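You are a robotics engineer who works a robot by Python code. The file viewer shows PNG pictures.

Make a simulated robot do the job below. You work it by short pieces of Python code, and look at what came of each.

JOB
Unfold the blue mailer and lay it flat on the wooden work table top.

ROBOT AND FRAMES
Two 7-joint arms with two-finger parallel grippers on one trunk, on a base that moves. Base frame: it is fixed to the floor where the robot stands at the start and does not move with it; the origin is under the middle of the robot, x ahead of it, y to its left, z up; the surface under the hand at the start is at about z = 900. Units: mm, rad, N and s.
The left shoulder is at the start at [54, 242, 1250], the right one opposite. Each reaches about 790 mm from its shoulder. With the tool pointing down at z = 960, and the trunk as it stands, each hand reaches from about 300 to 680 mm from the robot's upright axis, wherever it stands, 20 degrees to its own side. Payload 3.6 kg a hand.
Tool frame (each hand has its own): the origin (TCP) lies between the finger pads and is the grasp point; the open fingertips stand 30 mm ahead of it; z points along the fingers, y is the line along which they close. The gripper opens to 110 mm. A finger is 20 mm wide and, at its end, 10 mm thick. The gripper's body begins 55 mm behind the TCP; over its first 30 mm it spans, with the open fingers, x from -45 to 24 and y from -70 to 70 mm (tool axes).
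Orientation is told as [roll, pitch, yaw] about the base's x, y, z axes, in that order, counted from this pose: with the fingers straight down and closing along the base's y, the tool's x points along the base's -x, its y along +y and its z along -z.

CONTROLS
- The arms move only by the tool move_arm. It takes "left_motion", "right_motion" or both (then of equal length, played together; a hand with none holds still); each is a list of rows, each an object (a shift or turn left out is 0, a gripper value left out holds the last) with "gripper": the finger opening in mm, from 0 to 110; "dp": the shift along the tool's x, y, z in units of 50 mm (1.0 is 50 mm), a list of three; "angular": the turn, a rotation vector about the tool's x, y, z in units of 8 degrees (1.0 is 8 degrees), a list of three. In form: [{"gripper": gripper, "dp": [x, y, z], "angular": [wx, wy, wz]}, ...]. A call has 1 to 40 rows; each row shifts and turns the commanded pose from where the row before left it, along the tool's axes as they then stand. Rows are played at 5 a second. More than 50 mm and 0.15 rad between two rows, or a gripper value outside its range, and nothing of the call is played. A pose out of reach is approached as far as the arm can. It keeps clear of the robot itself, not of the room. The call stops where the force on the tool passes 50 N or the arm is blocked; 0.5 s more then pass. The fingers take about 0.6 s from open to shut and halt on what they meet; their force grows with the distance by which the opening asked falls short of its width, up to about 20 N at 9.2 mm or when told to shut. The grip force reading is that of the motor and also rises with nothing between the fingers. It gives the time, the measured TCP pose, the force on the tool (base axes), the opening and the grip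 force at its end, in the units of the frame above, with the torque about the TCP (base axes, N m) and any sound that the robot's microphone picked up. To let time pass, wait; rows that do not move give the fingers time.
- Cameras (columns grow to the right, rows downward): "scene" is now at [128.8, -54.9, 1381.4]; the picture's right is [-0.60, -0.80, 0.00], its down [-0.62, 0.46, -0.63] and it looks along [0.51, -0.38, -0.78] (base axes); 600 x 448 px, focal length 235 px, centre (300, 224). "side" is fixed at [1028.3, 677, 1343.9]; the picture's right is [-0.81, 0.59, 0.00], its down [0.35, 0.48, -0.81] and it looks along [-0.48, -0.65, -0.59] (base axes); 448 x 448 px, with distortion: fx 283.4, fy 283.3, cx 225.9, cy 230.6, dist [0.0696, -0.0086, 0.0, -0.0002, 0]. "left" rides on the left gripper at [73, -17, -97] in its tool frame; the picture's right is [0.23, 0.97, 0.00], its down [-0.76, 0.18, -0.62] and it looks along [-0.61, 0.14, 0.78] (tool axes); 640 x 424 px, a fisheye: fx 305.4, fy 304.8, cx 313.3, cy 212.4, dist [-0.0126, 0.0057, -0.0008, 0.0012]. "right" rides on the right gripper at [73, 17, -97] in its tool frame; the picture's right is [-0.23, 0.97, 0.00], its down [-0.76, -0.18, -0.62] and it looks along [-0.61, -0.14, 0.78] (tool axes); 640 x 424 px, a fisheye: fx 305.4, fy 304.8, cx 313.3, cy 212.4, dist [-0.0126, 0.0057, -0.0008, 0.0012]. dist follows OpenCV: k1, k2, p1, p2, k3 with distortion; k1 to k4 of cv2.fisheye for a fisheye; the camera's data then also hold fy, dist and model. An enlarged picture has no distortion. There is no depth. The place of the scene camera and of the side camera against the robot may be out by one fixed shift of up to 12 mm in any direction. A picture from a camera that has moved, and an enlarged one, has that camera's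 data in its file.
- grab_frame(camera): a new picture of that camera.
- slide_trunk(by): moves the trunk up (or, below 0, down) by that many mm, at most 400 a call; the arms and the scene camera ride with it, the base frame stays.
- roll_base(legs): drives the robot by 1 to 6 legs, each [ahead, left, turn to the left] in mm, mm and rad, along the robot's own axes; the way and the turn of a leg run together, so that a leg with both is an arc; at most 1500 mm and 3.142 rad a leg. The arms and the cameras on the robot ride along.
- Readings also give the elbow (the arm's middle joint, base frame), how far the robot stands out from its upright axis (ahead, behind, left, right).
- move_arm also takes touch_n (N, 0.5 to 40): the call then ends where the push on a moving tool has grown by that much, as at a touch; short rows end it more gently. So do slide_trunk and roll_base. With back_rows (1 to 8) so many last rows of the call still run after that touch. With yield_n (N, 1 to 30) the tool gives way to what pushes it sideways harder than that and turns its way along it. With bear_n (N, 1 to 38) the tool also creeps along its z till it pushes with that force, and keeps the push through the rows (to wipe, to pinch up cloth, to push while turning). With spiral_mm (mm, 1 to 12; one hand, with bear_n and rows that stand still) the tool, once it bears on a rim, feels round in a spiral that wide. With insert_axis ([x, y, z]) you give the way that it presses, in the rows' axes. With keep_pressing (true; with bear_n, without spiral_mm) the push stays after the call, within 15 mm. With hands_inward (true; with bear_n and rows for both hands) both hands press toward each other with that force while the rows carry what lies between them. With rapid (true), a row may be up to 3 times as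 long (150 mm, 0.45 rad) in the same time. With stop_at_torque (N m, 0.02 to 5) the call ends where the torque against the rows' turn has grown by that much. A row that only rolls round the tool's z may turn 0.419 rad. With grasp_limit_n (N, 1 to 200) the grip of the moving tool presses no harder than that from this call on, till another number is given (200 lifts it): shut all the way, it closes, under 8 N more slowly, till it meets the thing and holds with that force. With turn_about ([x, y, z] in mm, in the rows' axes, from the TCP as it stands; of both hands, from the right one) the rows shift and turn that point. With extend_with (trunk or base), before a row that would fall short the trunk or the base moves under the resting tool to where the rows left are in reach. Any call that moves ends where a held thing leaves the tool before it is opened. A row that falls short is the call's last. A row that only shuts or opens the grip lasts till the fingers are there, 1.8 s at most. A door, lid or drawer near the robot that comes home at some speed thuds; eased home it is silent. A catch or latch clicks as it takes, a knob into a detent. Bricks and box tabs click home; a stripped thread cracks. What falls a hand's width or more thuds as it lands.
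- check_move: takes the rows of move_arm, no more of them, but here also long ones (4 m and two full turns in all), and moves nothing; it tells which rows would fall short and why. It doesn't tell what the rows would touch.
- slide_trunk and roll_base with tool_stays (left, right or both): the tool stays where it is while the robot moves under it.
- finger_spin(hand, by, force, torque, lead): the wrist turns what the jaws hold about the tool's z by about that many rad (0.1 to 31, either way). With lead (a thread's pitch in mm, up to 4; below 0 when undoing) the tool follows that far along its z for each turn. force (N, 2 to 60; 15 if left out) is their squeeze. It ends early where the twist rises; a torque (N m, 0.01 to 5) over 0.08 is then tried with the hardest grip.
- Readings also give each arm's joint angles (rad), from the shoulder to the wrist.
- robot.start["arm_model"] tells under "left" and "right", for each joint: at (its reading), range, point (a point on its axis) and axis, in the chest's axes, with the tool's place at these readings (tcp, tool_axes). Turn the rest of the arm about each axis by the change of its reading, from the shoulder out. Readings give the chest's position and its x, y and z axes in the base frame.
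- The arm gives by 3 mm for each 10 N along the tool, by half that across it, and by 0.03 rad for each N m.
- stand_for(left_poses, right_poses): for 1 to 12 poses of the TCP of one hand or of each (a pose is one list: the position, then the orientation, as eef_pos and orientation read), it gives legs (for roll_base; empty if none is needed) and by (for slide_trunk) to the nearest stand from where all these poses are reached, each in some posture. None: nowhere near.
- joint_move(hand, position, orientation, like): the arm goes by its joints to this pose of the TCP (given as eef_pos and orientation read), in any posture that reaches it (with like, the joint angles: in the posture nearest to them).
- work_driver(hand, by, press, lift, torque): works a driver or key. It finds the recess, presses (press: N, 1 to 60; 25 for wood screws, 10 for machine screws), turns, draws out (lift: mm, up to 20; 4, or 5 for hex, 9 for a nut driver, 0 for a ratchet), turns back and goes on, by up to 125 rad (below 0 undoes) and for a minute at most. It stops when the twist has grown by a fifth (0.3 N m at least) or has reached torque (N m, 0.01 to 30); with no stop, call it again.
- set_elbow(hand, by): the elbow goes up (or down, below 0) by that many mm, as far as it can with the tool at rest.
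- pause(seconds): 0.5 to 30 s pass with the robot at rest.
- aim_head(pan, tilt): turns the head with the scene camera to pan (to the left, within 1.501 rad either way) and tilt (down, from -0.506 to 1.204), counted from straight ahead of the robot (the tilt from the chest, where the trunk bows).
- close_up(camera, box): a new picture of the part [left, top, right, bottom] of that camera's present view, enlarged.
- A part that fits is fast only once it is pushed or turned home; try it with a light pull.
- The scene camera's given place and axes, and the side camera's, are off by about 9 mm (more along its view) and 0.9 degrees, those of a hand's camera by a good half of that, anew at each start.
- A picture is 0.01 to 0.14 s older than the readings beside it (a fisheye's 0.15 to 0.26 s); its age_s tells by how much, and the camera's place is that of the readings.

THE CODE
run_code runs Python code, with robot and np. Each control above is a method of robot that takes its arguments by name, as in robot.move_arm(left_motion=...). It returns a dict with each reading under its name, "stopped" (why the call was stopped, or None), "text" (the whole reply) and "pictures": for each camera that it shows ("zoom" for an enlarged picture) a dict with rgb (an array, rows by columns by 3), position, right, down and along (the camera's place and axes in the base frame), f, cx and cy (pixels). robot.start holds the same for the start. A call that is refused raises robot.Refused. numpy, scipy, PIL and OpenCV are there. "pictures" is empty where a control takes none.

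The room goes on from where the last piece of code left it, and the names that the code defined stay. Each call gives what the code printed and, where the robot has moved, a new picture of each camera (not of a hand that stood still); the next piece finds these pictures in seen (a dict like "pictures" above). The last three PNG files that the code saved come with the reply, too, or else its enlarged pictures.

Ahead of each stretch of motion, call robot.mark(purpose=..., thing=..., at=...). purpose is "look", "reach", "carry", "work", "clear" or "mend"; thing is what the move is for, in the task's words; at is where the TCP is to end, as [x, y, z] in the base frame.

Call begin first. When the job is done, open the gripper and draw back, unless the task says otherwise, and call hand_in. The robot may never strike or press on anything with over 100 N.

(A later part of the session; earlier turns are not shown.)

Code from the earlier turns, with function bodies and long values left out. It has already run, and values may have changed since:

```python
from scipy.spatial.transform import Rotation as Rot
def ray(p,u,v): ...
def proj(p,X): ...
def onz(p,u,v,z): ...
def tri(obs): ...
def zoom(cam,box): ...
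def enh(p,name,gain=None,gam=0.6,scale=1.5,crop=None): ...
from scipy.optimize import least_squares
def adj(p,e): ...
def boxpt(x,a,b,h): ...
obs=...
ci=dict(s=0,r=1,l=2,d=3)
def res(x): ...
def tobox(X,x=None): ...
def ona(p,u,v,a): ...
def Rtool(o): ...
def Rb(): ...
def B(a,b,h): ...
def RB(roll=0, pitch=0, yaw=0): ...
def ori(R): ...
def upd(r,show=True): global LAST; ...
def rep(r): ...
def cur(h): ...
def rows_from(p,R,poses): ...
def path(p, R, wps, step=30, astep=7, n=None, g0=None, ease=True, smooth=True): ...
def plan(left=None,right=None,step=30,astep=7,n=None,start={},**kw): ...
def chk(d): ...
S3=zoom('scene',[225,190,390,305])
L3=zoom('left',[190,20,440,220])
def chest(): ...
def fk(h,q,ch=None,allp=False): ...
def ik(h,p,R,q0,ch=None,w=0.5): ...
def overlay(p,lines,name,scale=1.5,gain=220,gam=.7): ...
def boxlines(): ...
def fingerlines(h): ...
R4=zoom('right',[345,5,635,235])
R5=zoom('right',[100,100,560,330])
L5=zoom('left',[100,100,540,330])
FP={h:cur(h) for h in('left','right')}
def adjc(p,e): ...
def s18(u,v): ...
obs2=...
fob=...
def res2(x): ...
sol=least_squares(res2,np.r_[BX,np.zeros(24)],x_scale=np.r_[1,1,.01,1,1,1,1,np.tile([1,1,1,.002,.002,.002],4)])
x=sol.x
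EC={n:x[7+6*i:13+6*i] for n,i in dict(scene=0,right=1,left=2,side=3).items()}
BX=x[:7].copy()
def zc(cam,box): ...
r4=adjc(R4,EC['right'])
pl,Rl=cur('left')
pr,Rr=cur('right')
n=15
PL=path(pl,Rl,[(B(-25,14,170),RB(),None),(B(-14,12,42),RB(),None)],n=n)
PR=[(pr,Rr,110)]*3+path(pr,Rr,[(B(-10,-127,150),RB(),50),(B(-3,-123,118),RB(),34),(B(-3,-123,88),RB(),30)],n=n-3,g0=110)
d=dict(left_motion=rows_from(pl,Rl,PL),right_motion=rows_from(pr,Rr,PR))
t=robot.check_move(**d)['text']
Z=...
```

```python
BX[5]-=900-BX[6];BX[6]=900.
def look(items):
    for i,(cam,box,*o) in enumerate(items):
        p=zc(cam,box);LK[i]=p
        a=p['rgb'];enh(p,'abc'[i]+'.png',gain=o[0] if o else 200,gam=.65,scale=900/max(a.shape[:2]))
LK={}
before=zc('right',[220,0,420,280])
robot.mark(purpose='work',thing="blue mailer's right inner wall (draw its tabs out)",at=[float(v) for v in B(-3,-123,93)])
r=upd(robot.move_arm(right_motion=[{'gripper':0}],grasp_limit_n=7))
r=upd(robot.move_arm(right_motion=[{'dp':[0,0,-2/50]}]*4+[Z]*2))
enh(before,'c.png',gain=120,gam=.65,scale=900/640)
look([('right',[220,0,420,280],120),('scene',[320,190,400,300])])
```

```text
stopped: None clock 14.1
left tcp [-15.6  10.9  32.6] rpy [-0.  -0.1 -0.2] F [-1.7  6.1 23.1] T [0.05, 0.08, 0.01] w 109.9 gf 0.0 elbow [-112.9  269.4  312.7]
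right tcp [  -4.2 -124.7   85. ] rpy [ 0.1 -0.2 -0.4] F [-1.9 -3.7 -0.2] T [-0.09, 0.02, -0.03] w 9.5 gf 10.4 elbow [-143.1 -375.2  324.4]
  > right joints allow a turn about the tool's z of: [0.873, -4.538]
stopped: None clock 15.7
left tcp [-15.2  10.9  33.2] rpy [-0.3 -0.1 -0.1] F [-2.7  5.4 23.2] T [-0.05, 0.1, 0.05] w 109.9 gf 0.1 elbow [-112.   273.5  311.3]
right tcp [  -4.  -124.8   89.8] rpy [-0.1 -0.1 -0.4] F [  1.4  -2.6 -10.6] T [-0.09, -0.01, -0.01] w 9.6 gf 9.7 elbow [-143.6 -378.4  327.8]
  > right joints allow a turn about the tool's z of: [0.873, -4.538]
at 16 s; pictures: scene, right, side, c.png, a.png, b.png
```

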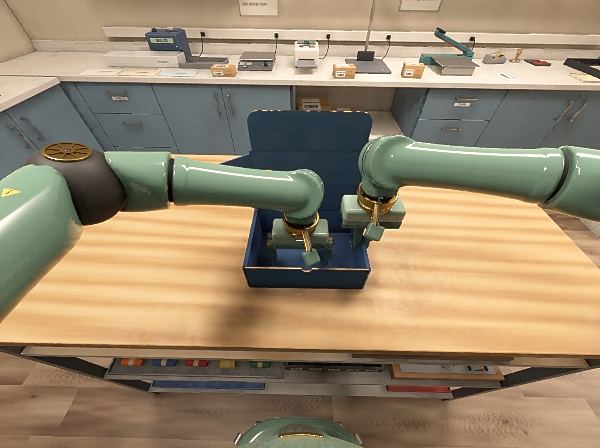

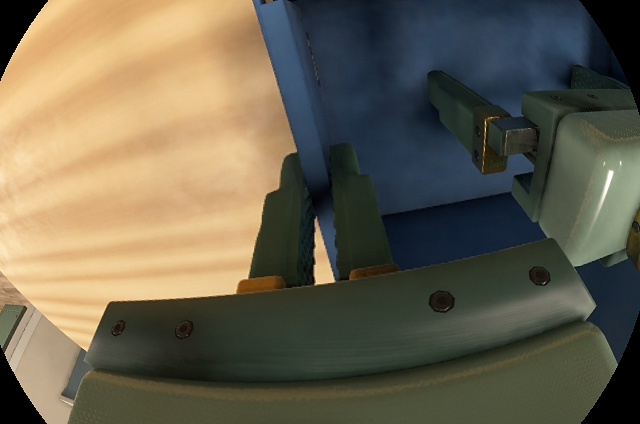

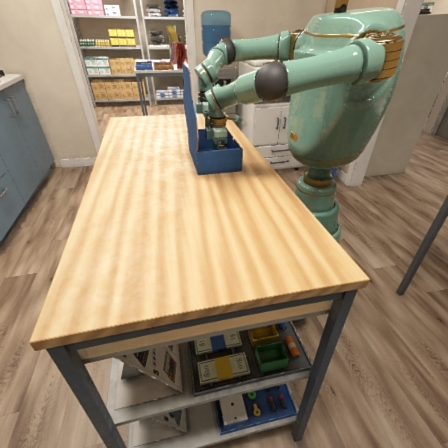

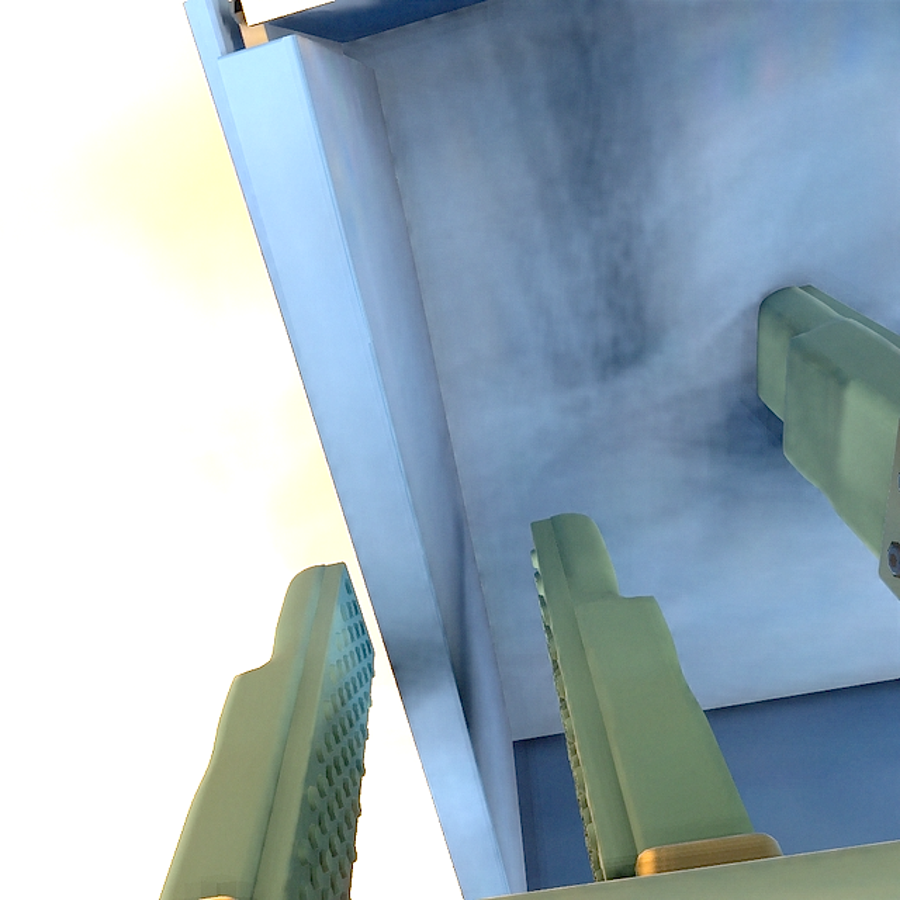

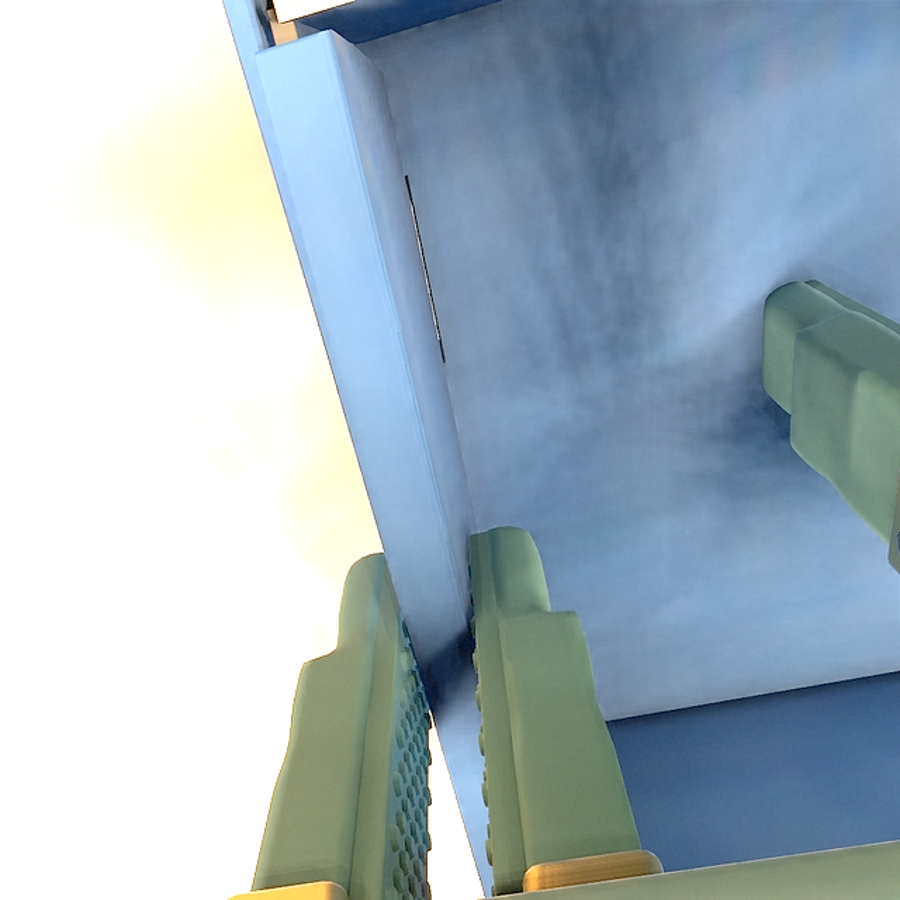

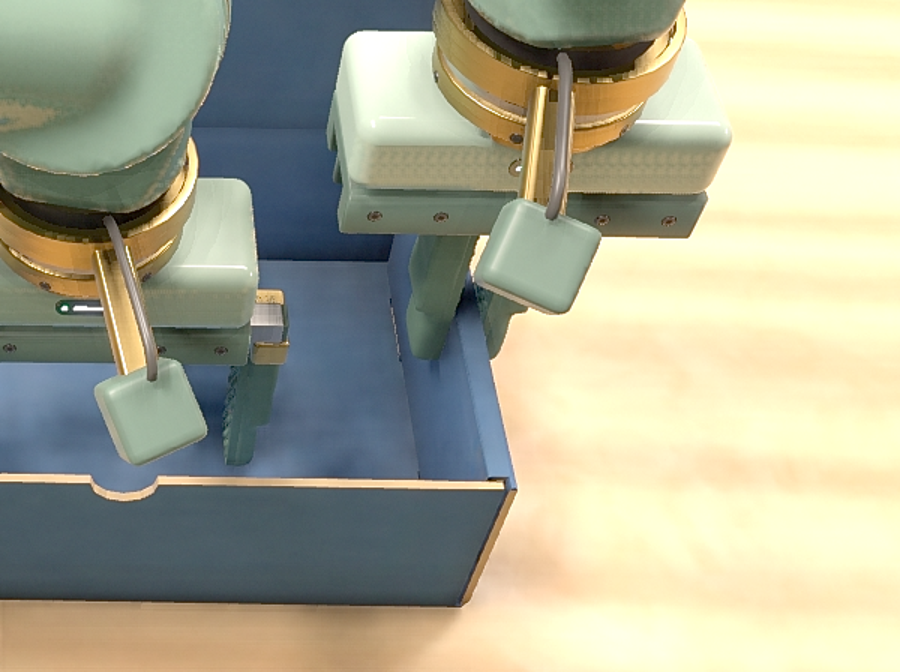

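```python
p=zc('scene',[345,245,385,300]);overlay(p,boxlines()+fingerlines('right'),'a.png',scale=1.6,gain=170)
p=zc('side',[195,118,250,178]);overlay(p,boxlines()+fingerlines('right'),'b.png',scale=2,gain=170)
p=zc('right',[240,0,340,110]);overlay(p,boxlines(),'c.png',scale=1.4,gain=120)
```

```text
at 16 s; pictures: a.png, b.png, c.png
```

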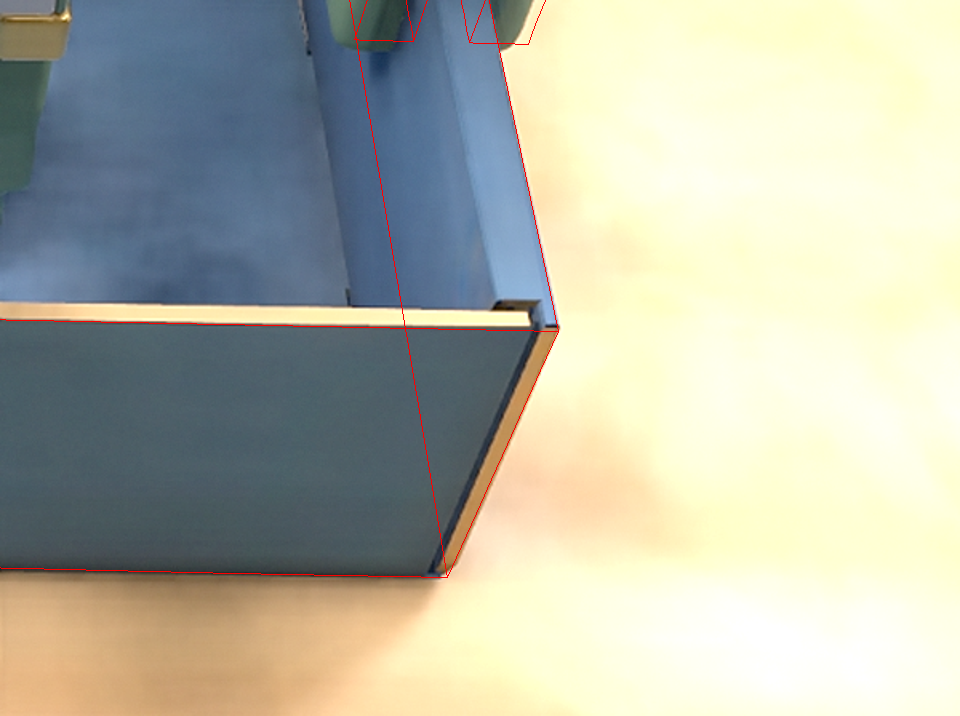

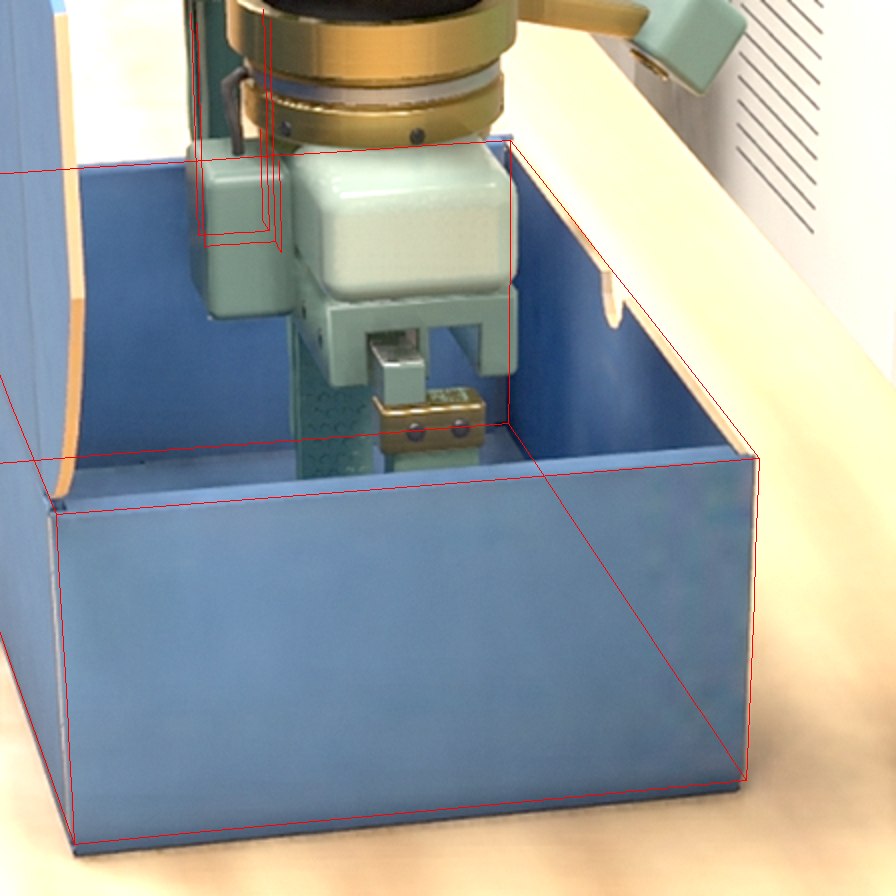

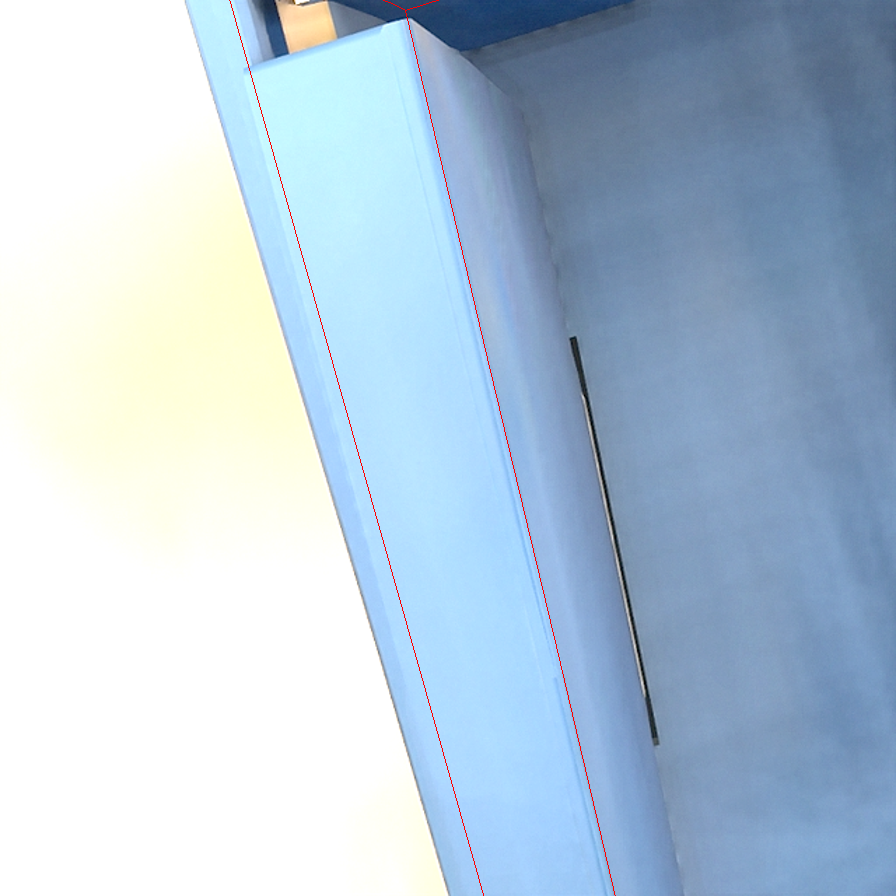

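```python
r=upd(robot.move_arm(left_motion=[Z]*2,bear_n=35,keep_pressing=True))
r=upd(robot.move_arm(right_motion=[{'gripper':0}]+[{'dp':[0,0,-2/50]}]*5+[Z]*2,grasp_limit_n=200))
p=zc('scene',[345,245,385,300]);overlay(p,boxlines(),'a.png',scale=1.6,gain=170)
p=zc('right',[240,0,340,110]);overlay(p,[],'c.png',scale=1.4,gain=120)
```

```text
stopped: None clock 16.2
left tcp [-15.3  10.7  32.6] rpy [-0.1 -0.2 -0.1] F [-3.4  7.3 34.2] T [0.15, 0.16, 0.07] w 109.8 gf 0.1 elbow [-112.9  267.7  312.2]
right tcp [  -4.9 -124.5   91.3] rpy [-0.3 -0.3 -0.5] F [  2.7  -2.4 -10.8] T [-0.07, -0.02, 0.0] w 9.4 gf 9.7 elbow [-143.6 -378.4  327.8]
  > left joints allow a turn about the tool's z of: [4.887, -1.571]
stopped: None clock 17.9
left tcp [-15.6  11.   35.6] rpy [-1.1 -0.1 -0.4] F [-4.7  6.6 37.3] T [-0.56, 0.19, -0.11] w 109.8 gf 0.1 elbow [-112.2  269.8  310.7]
right tcp [  -6.6 -124.    97.1] rpy [-0.6  0.  -0.5] F [  2.6  -2.1 -20.2] T [-0.18, -0.13, -0.09] w 8.9 gf 19.9 elbow [-143.1 -375.3  332.8]
  > right joints allow a turn about the tool's z of: [0.873, -4.538]
at 18 s; pictures: scene, right, side, a.png, c.png
```

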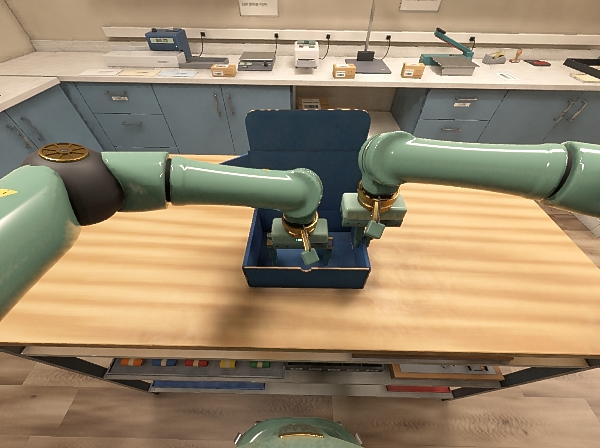

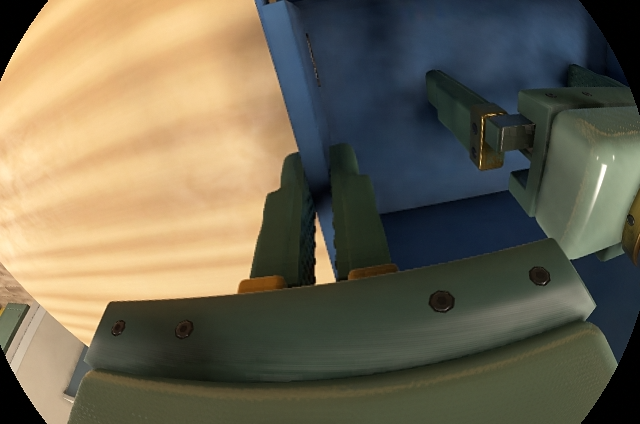

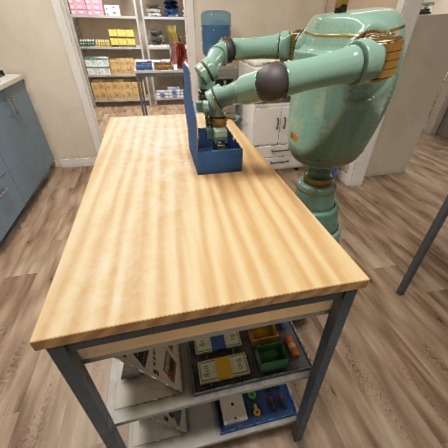

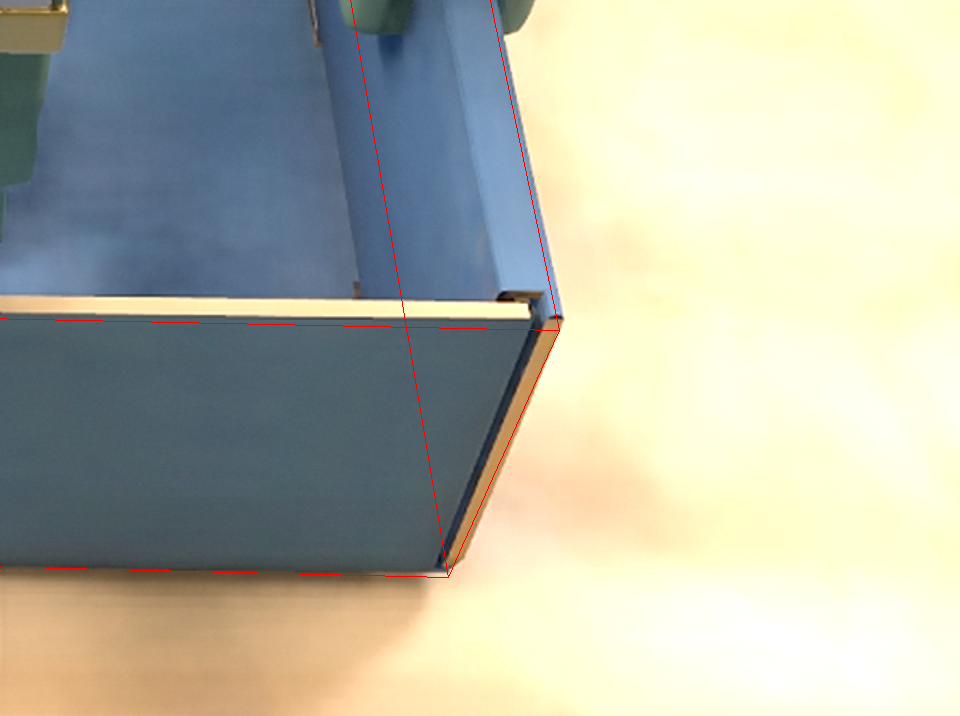

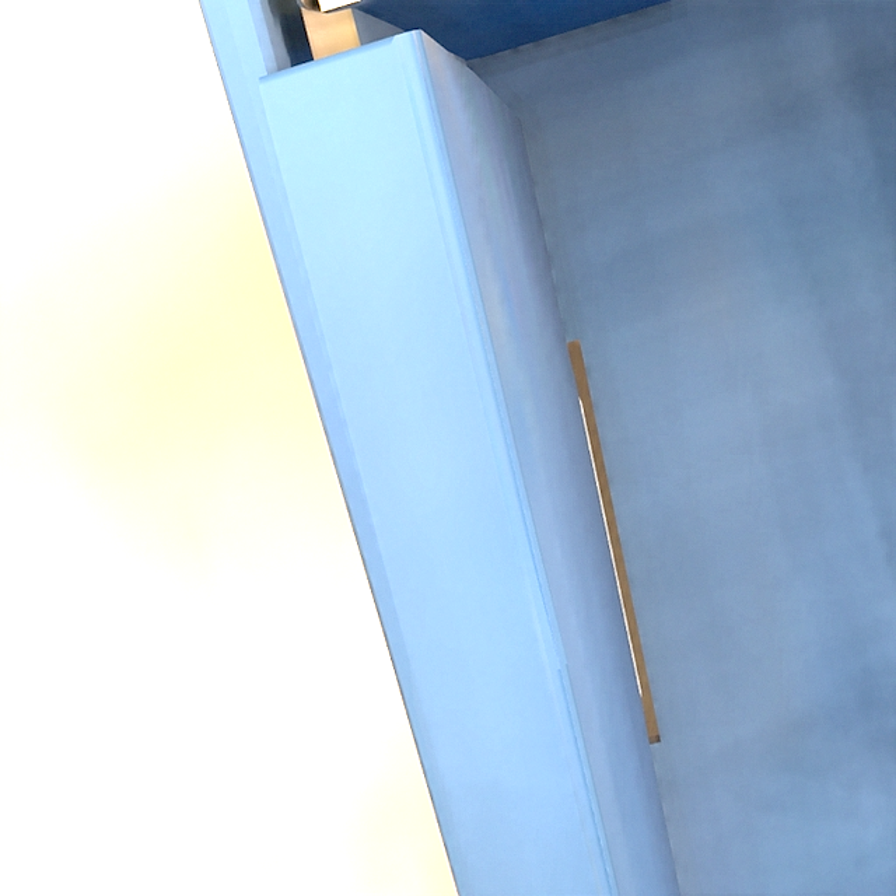

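```python
def brow(h,da=0,db=0,dh=0,g=None,R=None):
    R=cur(h)[1] if R is None else R
    row={'dp':[float(v) for v in R.T@Rb()@np.array([da,db,dh])/50]}
    if g is not None: row['gripper']=float(g)
    return row
robot.mark(purpose='work',thing="blue mailer's right inner wall (draw its tabs out)",at=[float(v) for v in B(-3,-172,88)])
rows=[brow('right',dh=-5),brow('right',dh=-5),brow('right',dh=-1,g=22)]
for k in range(5): rows.append(brow('right',db=-8.8,dh=-2,g=22+17.6*(k+1)))
rows.append(Z)
r=upd(robot.move_arm(right_motion=rows))
```

```text
stopped: None clock 20.1
left tcp [-14.6  11.1  33.2] rpy [ 0.1 -0.2 -0.4] F [-0.8  2.7 36.1] T [0.19, 0.12, -0.04] w 109.7 gf 0.1 elbow [-113.8  267.5  312. ]
right tcp [  -4.4 -168.6   83.1] rpy [-0.1 -0.3 -0.2] F [-0.1 -1.   0.1] T [0.02, -0.01, -0.03] w 109.9 gf 0.1 elbow [-162.  -407.7  324.3]
  > right joints allow a turn about the tool's z of: [1.745, -5.061]
at 20 s; pictures: scene, right, side
```

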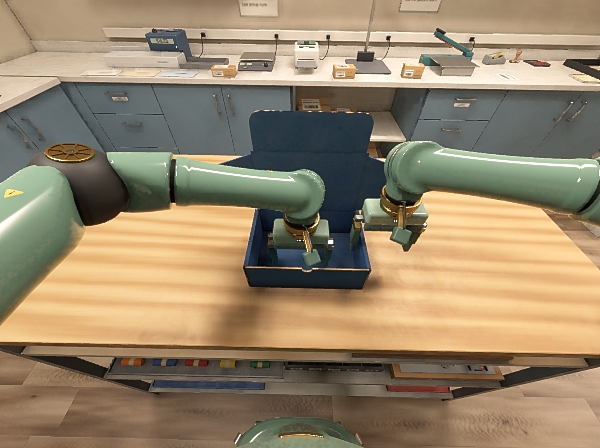

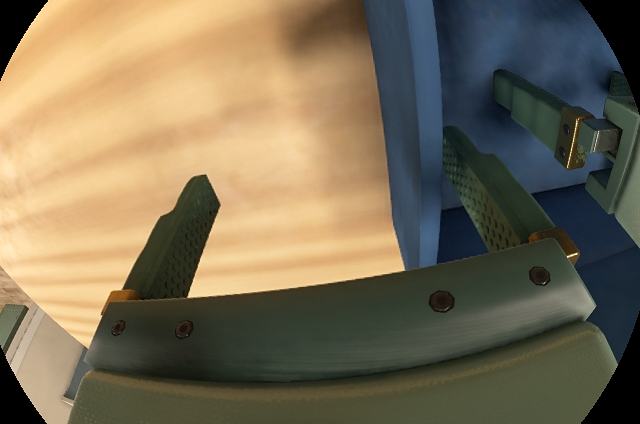

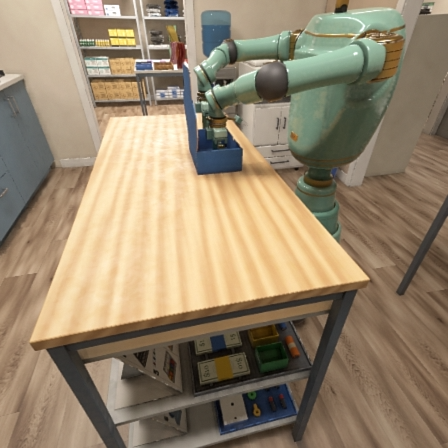

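```python
r=upd(robot.move_arm(right_motion=[brow('right',db=-2)]*8,touch_n=18))
p=zc('scene',[335,215,395,300]);overlay(p,boxlines(),'a.png',scale=1.6,gain=170)
p=zc('left',[0,40,160,380]);overlay(p,[],'c.png',scale=1.4,gain=120)
```

```text
stopped: None clock 22.0
left tcp [-14.7  10.6  33.2] rpy [ 0.1 -0.2 -0.4] F [-0.2 -2.6 35.3] T [0.32, 0.07, -0.04] w 109.9 gf 0.0 elbow [-110.9  264.9  314.4]
right tcp [  -5.  -177.5   82.1] rpy [ 0.1 -0.2 -0.2] F [ 0.3 16.7 -2.8] T [-0.04, -0.12, -0.07] w 110.0 gf 1.1 elbow [-165.3 -417.6  322.5]
  > right joints allow a turn about the tool's z of: [1.745, -5.061]
at 22 s; pictures: scene, right, side, a.png, c.png
```

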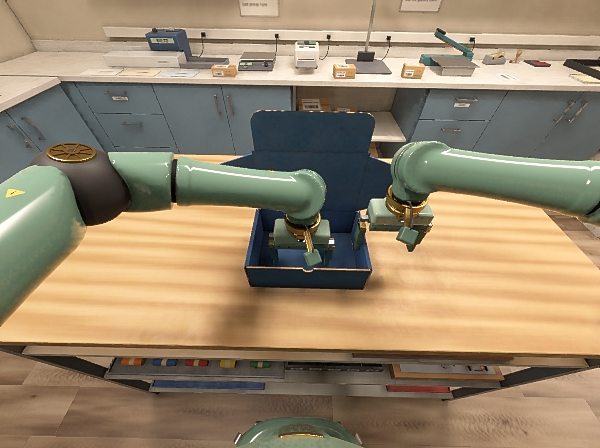

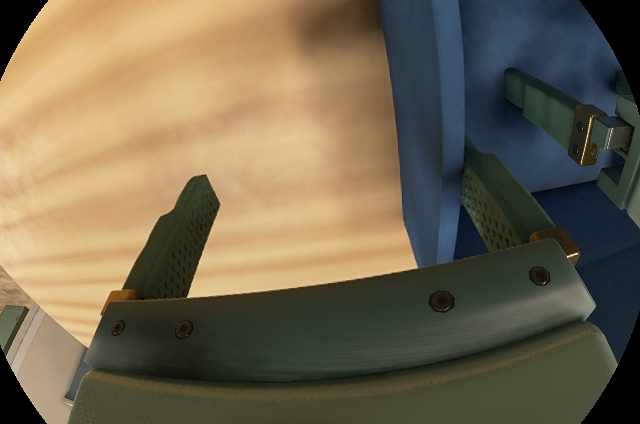

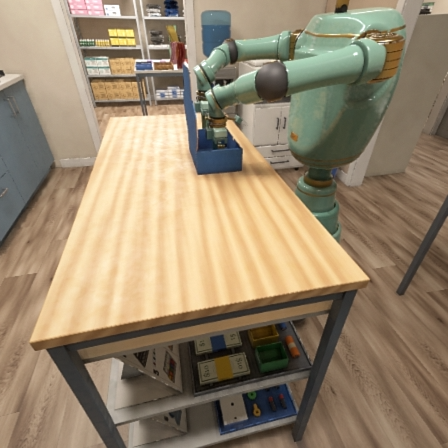

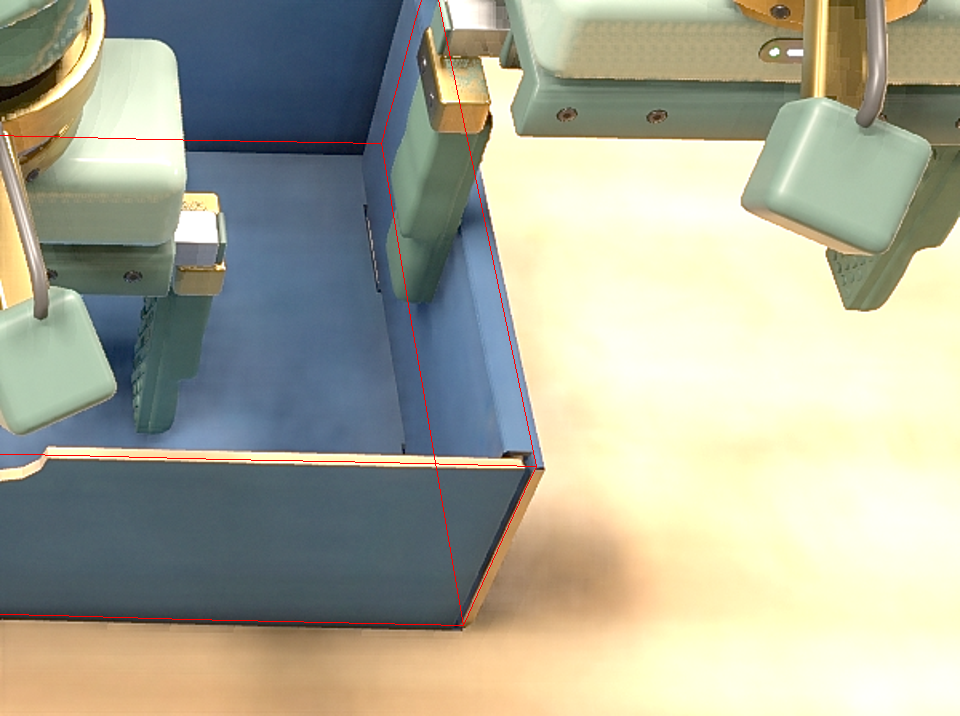

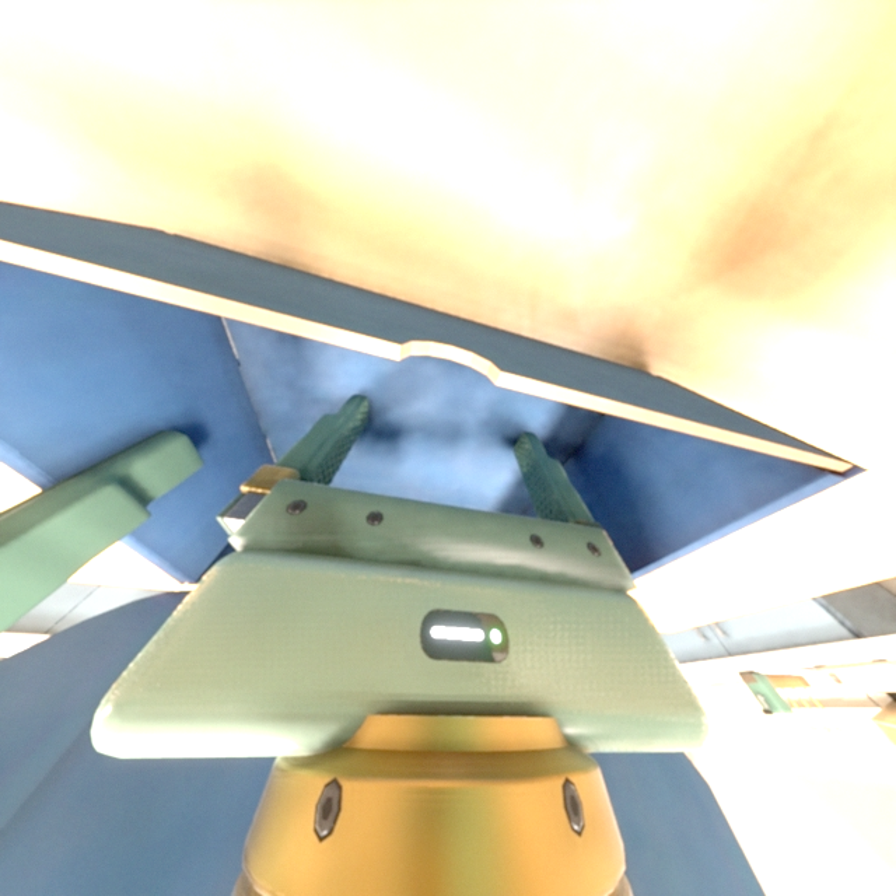

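```python
r=upd(robot.move_arm(right_motion=[brow('right',db=-1.5),brow('right',db=-1,dh=1)]+[brow('right',dh=2)]*5+[Z]*2))
p=zc('scene',[345,235,385,295]);overlay(p,boxlines(),'a.png',scale=1.6,gain=170)
p=zc('left',[0,60,130,250]);overlay(p,[],'c.png',scale=1.4,gain=140)
```

```text
stopped: None clock 24.0
left tcp [-15.8   7.2  31.6] rpy [ 0.1 -0.3 -0.2] F [-0.3 -6.1 33.2] T [0.29, 0.11, 0.02] w 109.9 gf 0.1 elbow [-110.3  265.5  311.9]
right tcp [  -5.3 -182.1   93.3] rpy [-0.1 -0.2 -0.2] F [-0.3 13.2 -6.8] T [-0.14, -0.06, -0.08] w 109.9 gf 0.8 elbow [-166.5 -418.2  326.6]
  > right joints allow a turn about the tool's z of: [1.745, -5.061]
at 24 s; pictures: scene, right, side, a.png, c.png
```

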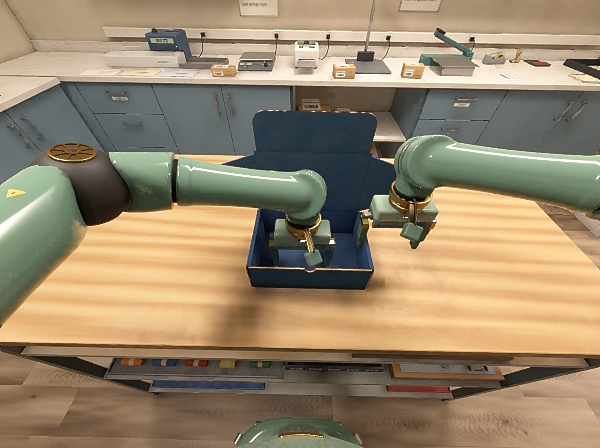

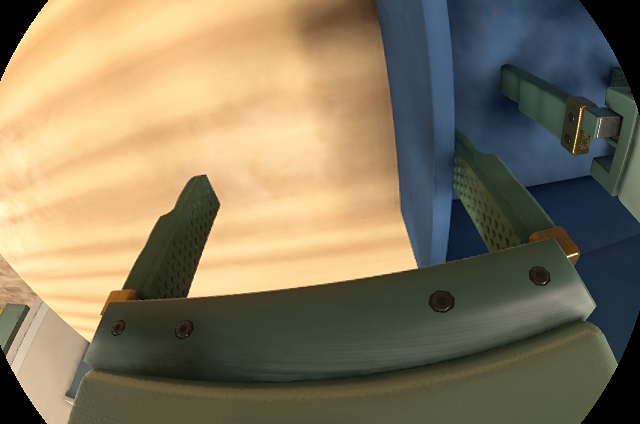

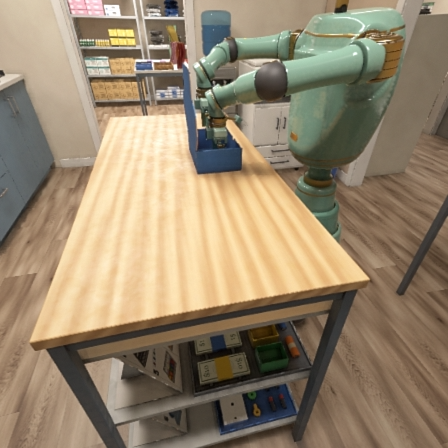

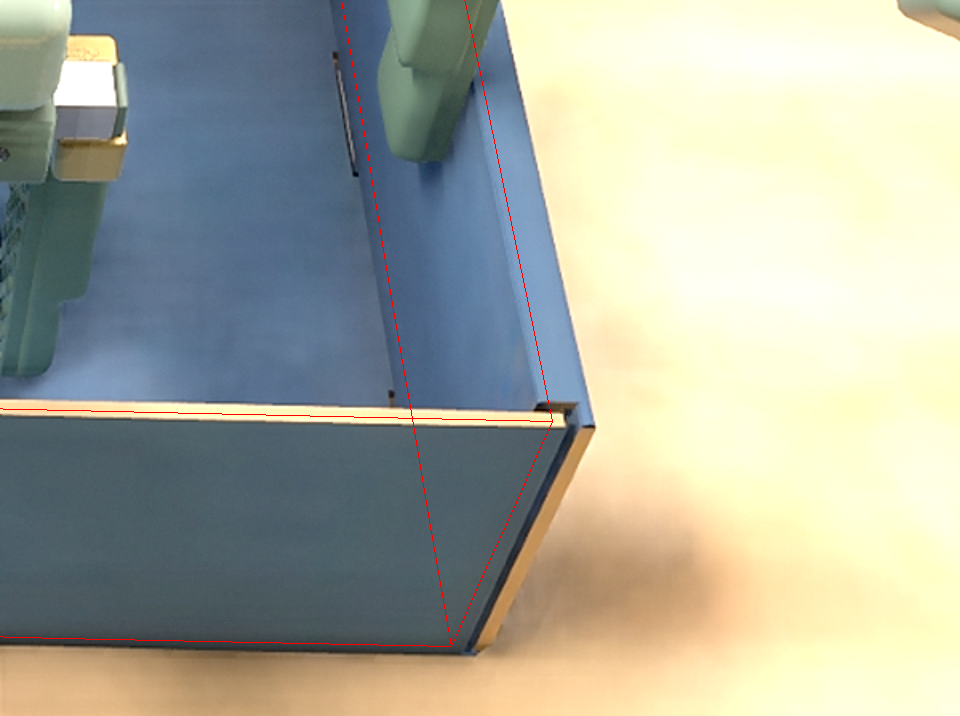

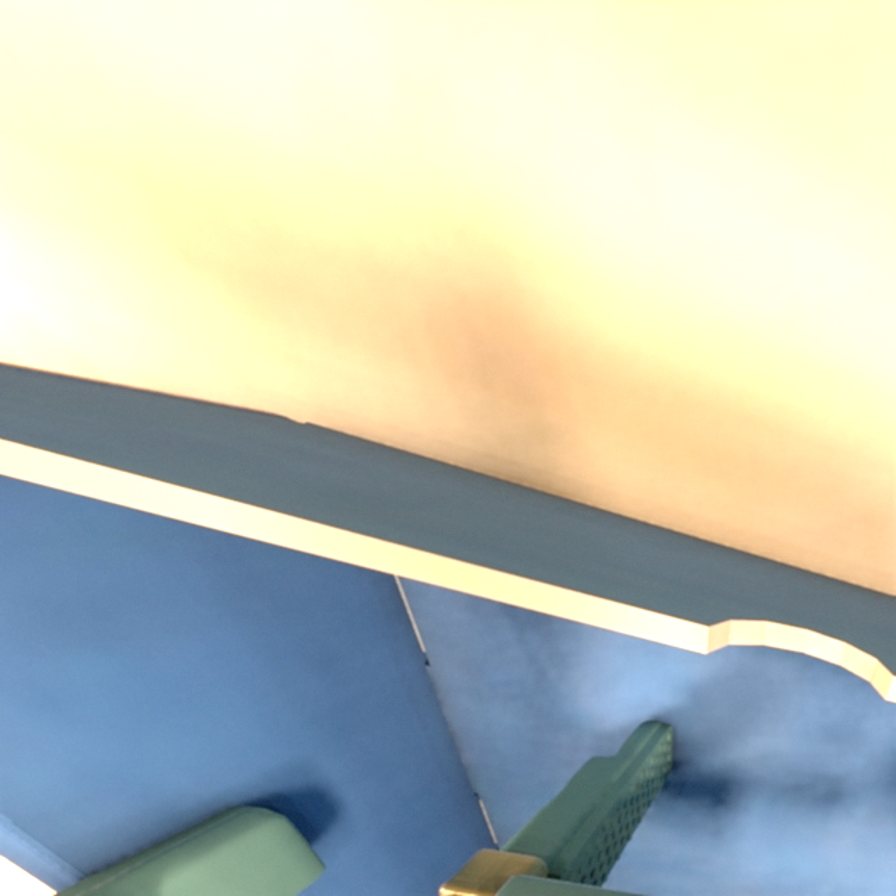

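```python
p=zc('scene',[347,236,362,256]);enh(p,'a.png',gain=170,gam=.7,scale=1.5)
p1=zc('left',[65,70,105,130]);enh(p1,'b.png',gain=170,gam=.7,scale=1.4)
p2=zc('left',[75,180,115,240]);enh(p2,'c.png',gain=170,gam=.7,scale=1.4)
print(p['f'],p1['f'],tobox(p1['position']))
```

```text
3758.9 1813.3 [-91.   -7.7 129.2]
at 24 s; pictures: a.png, b.png, c.png
```

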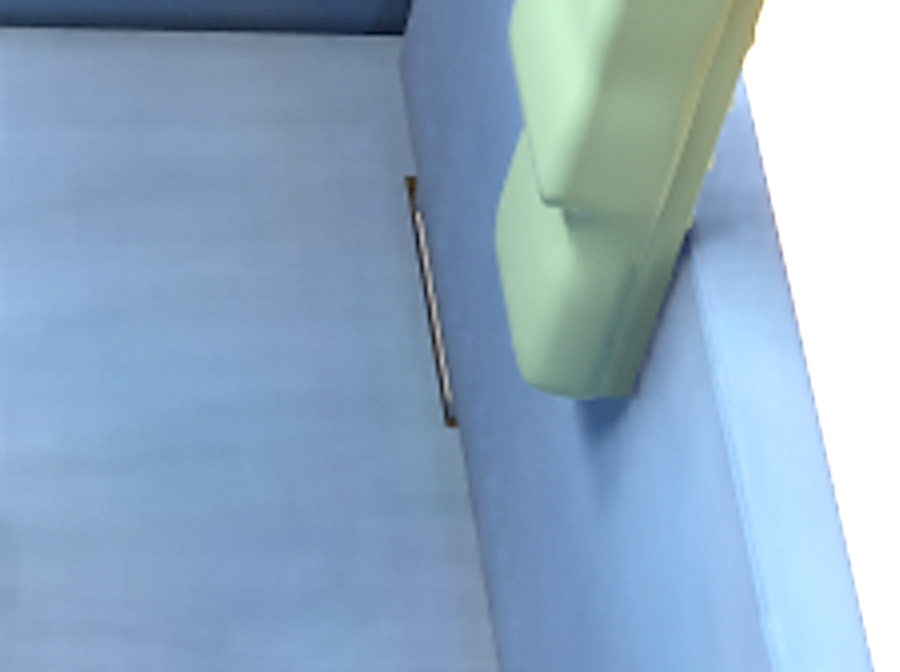

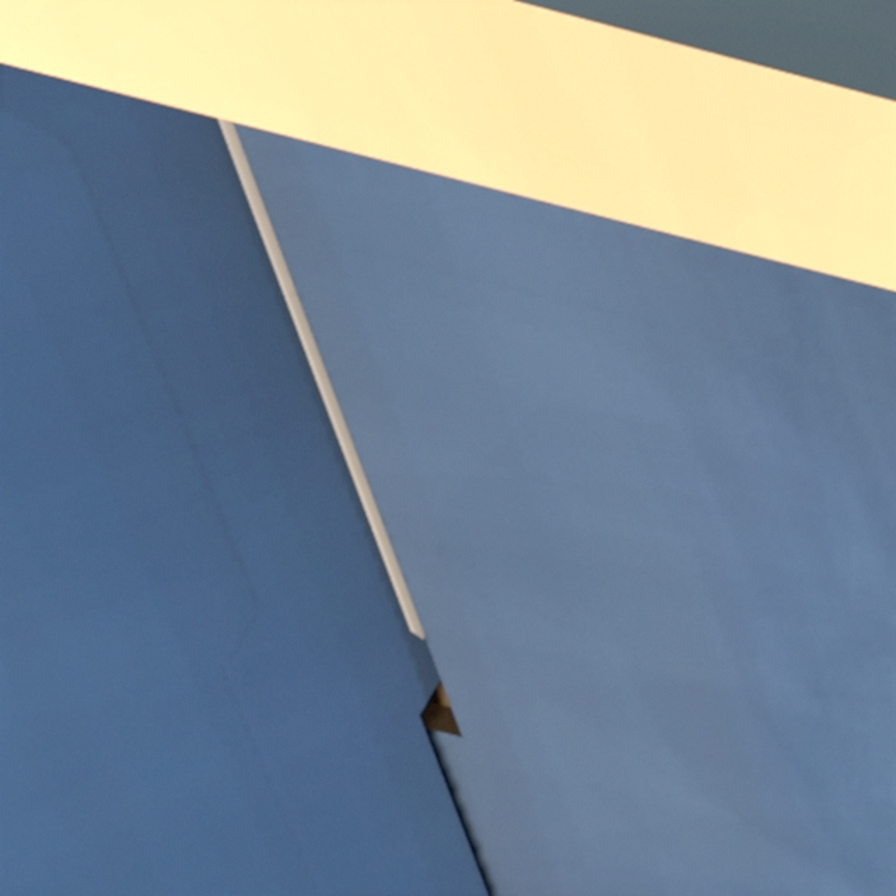

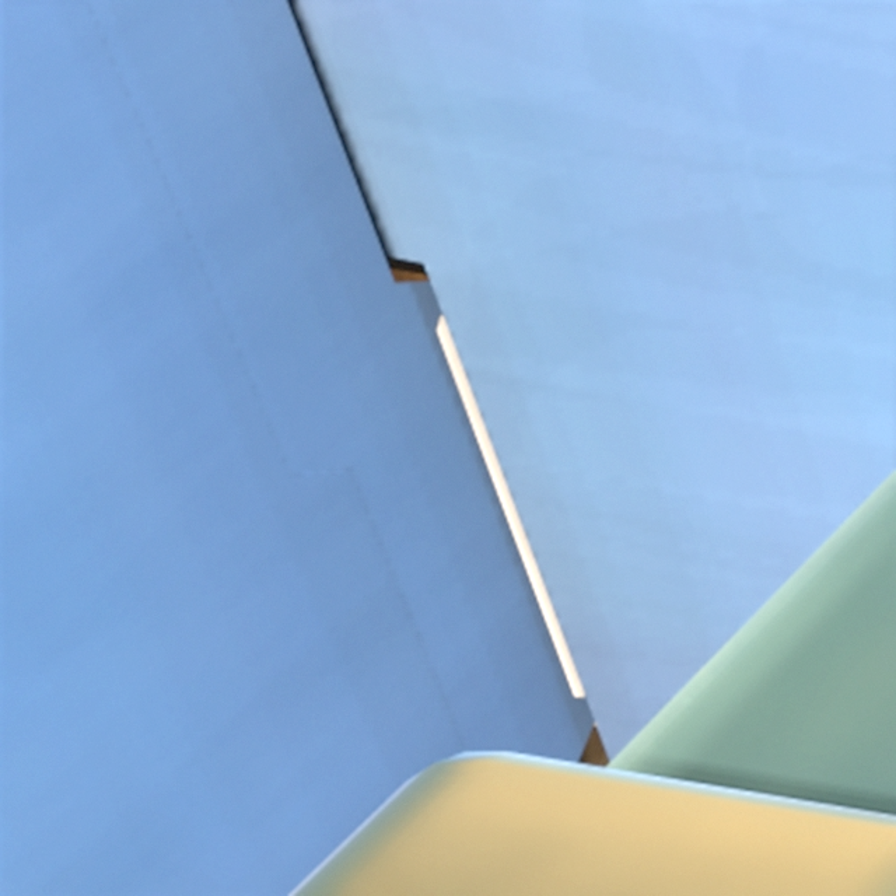

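```python
robot.mark(purpose='reach',thing="blue mailer's front wall",at=[float(v) for v in B(-66,-147,97)])
d=plan(right=[(B(-12,-165,95),RB(),None),(B(-66,-147,97),RB(),None)],step=18)
r=upd(robot.move_arm(**d))
robot.mark(purpose='work',thing="blue mailer's front wall (ease it outward)",at=[float(v) for v in B(-90,-147,97)])
r=upd(robot.move_arm(right_motion=[brow('right',da=-2)]*12+[Z]*2,touch_n=8))
p=zc('scene',[320,225,400,305]);overlay(p,boxlines(),'a.png',scale=1.6,gain=170)
p=zc('side',[195,118,255,178]);overlay(p,boxlines(),'b.png',scale=2,gain=170)
```

```text
stopped: None clock 26.1
left tcp [-15.8   7.2  31.6] rpy [ 0.1 -0.3 -0.2] F [-0.5 -2.6 33.9] T [0.22, 0.11, 0.05] w 109.9 gf 0.1 elbow [-110.7  267.   310.1]
right tcp [ -62.5 -151.5   96.4] rpy [-0.  -0.3 -0.1] F [ 0.  -0.5  0.3] T [0.01, 0.0, 0.03] w 110.0 gf 0.1 elbow [-165.9 -416.2  334.1]
  > right joints allow a turn about the tool's z of: [1.571, -5.236]
stopped: stopped in row 10 (right hand): the force on the tool changed by as much as was asked; the commanded pose now lies on the row's line, as far along as the tool got clock 28.6
left tcp [-15.8   7.2  31.6] rpy [ 0.1 -0.3 -0.2] F [-0.9 -2.3 35.1] T [0.21, 0.06, 0.04] w 109.9 gf 0.1 elbow [-110.7  267.   310.1]
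right tcp [ -77.4 -151.4   96.2] rpy [ 0.1 -0.2 -0.9] F [ 2.5 -0.6 -0.6] T [0.02, -0.07, -0.2] w 110.0 gf 0.1 elbow [-171.3 -421.5  334.7]
  > right joints allow a turn about the tool's z of: [1.222, -5.411]
  > stopped in row 10 (right hand): the force on the tool changed by as much as was asked; the commanded pose now lies on the row's line, as far along as the tool got
at 29 s; pictures: scene, right, side, a.png, b.png
```

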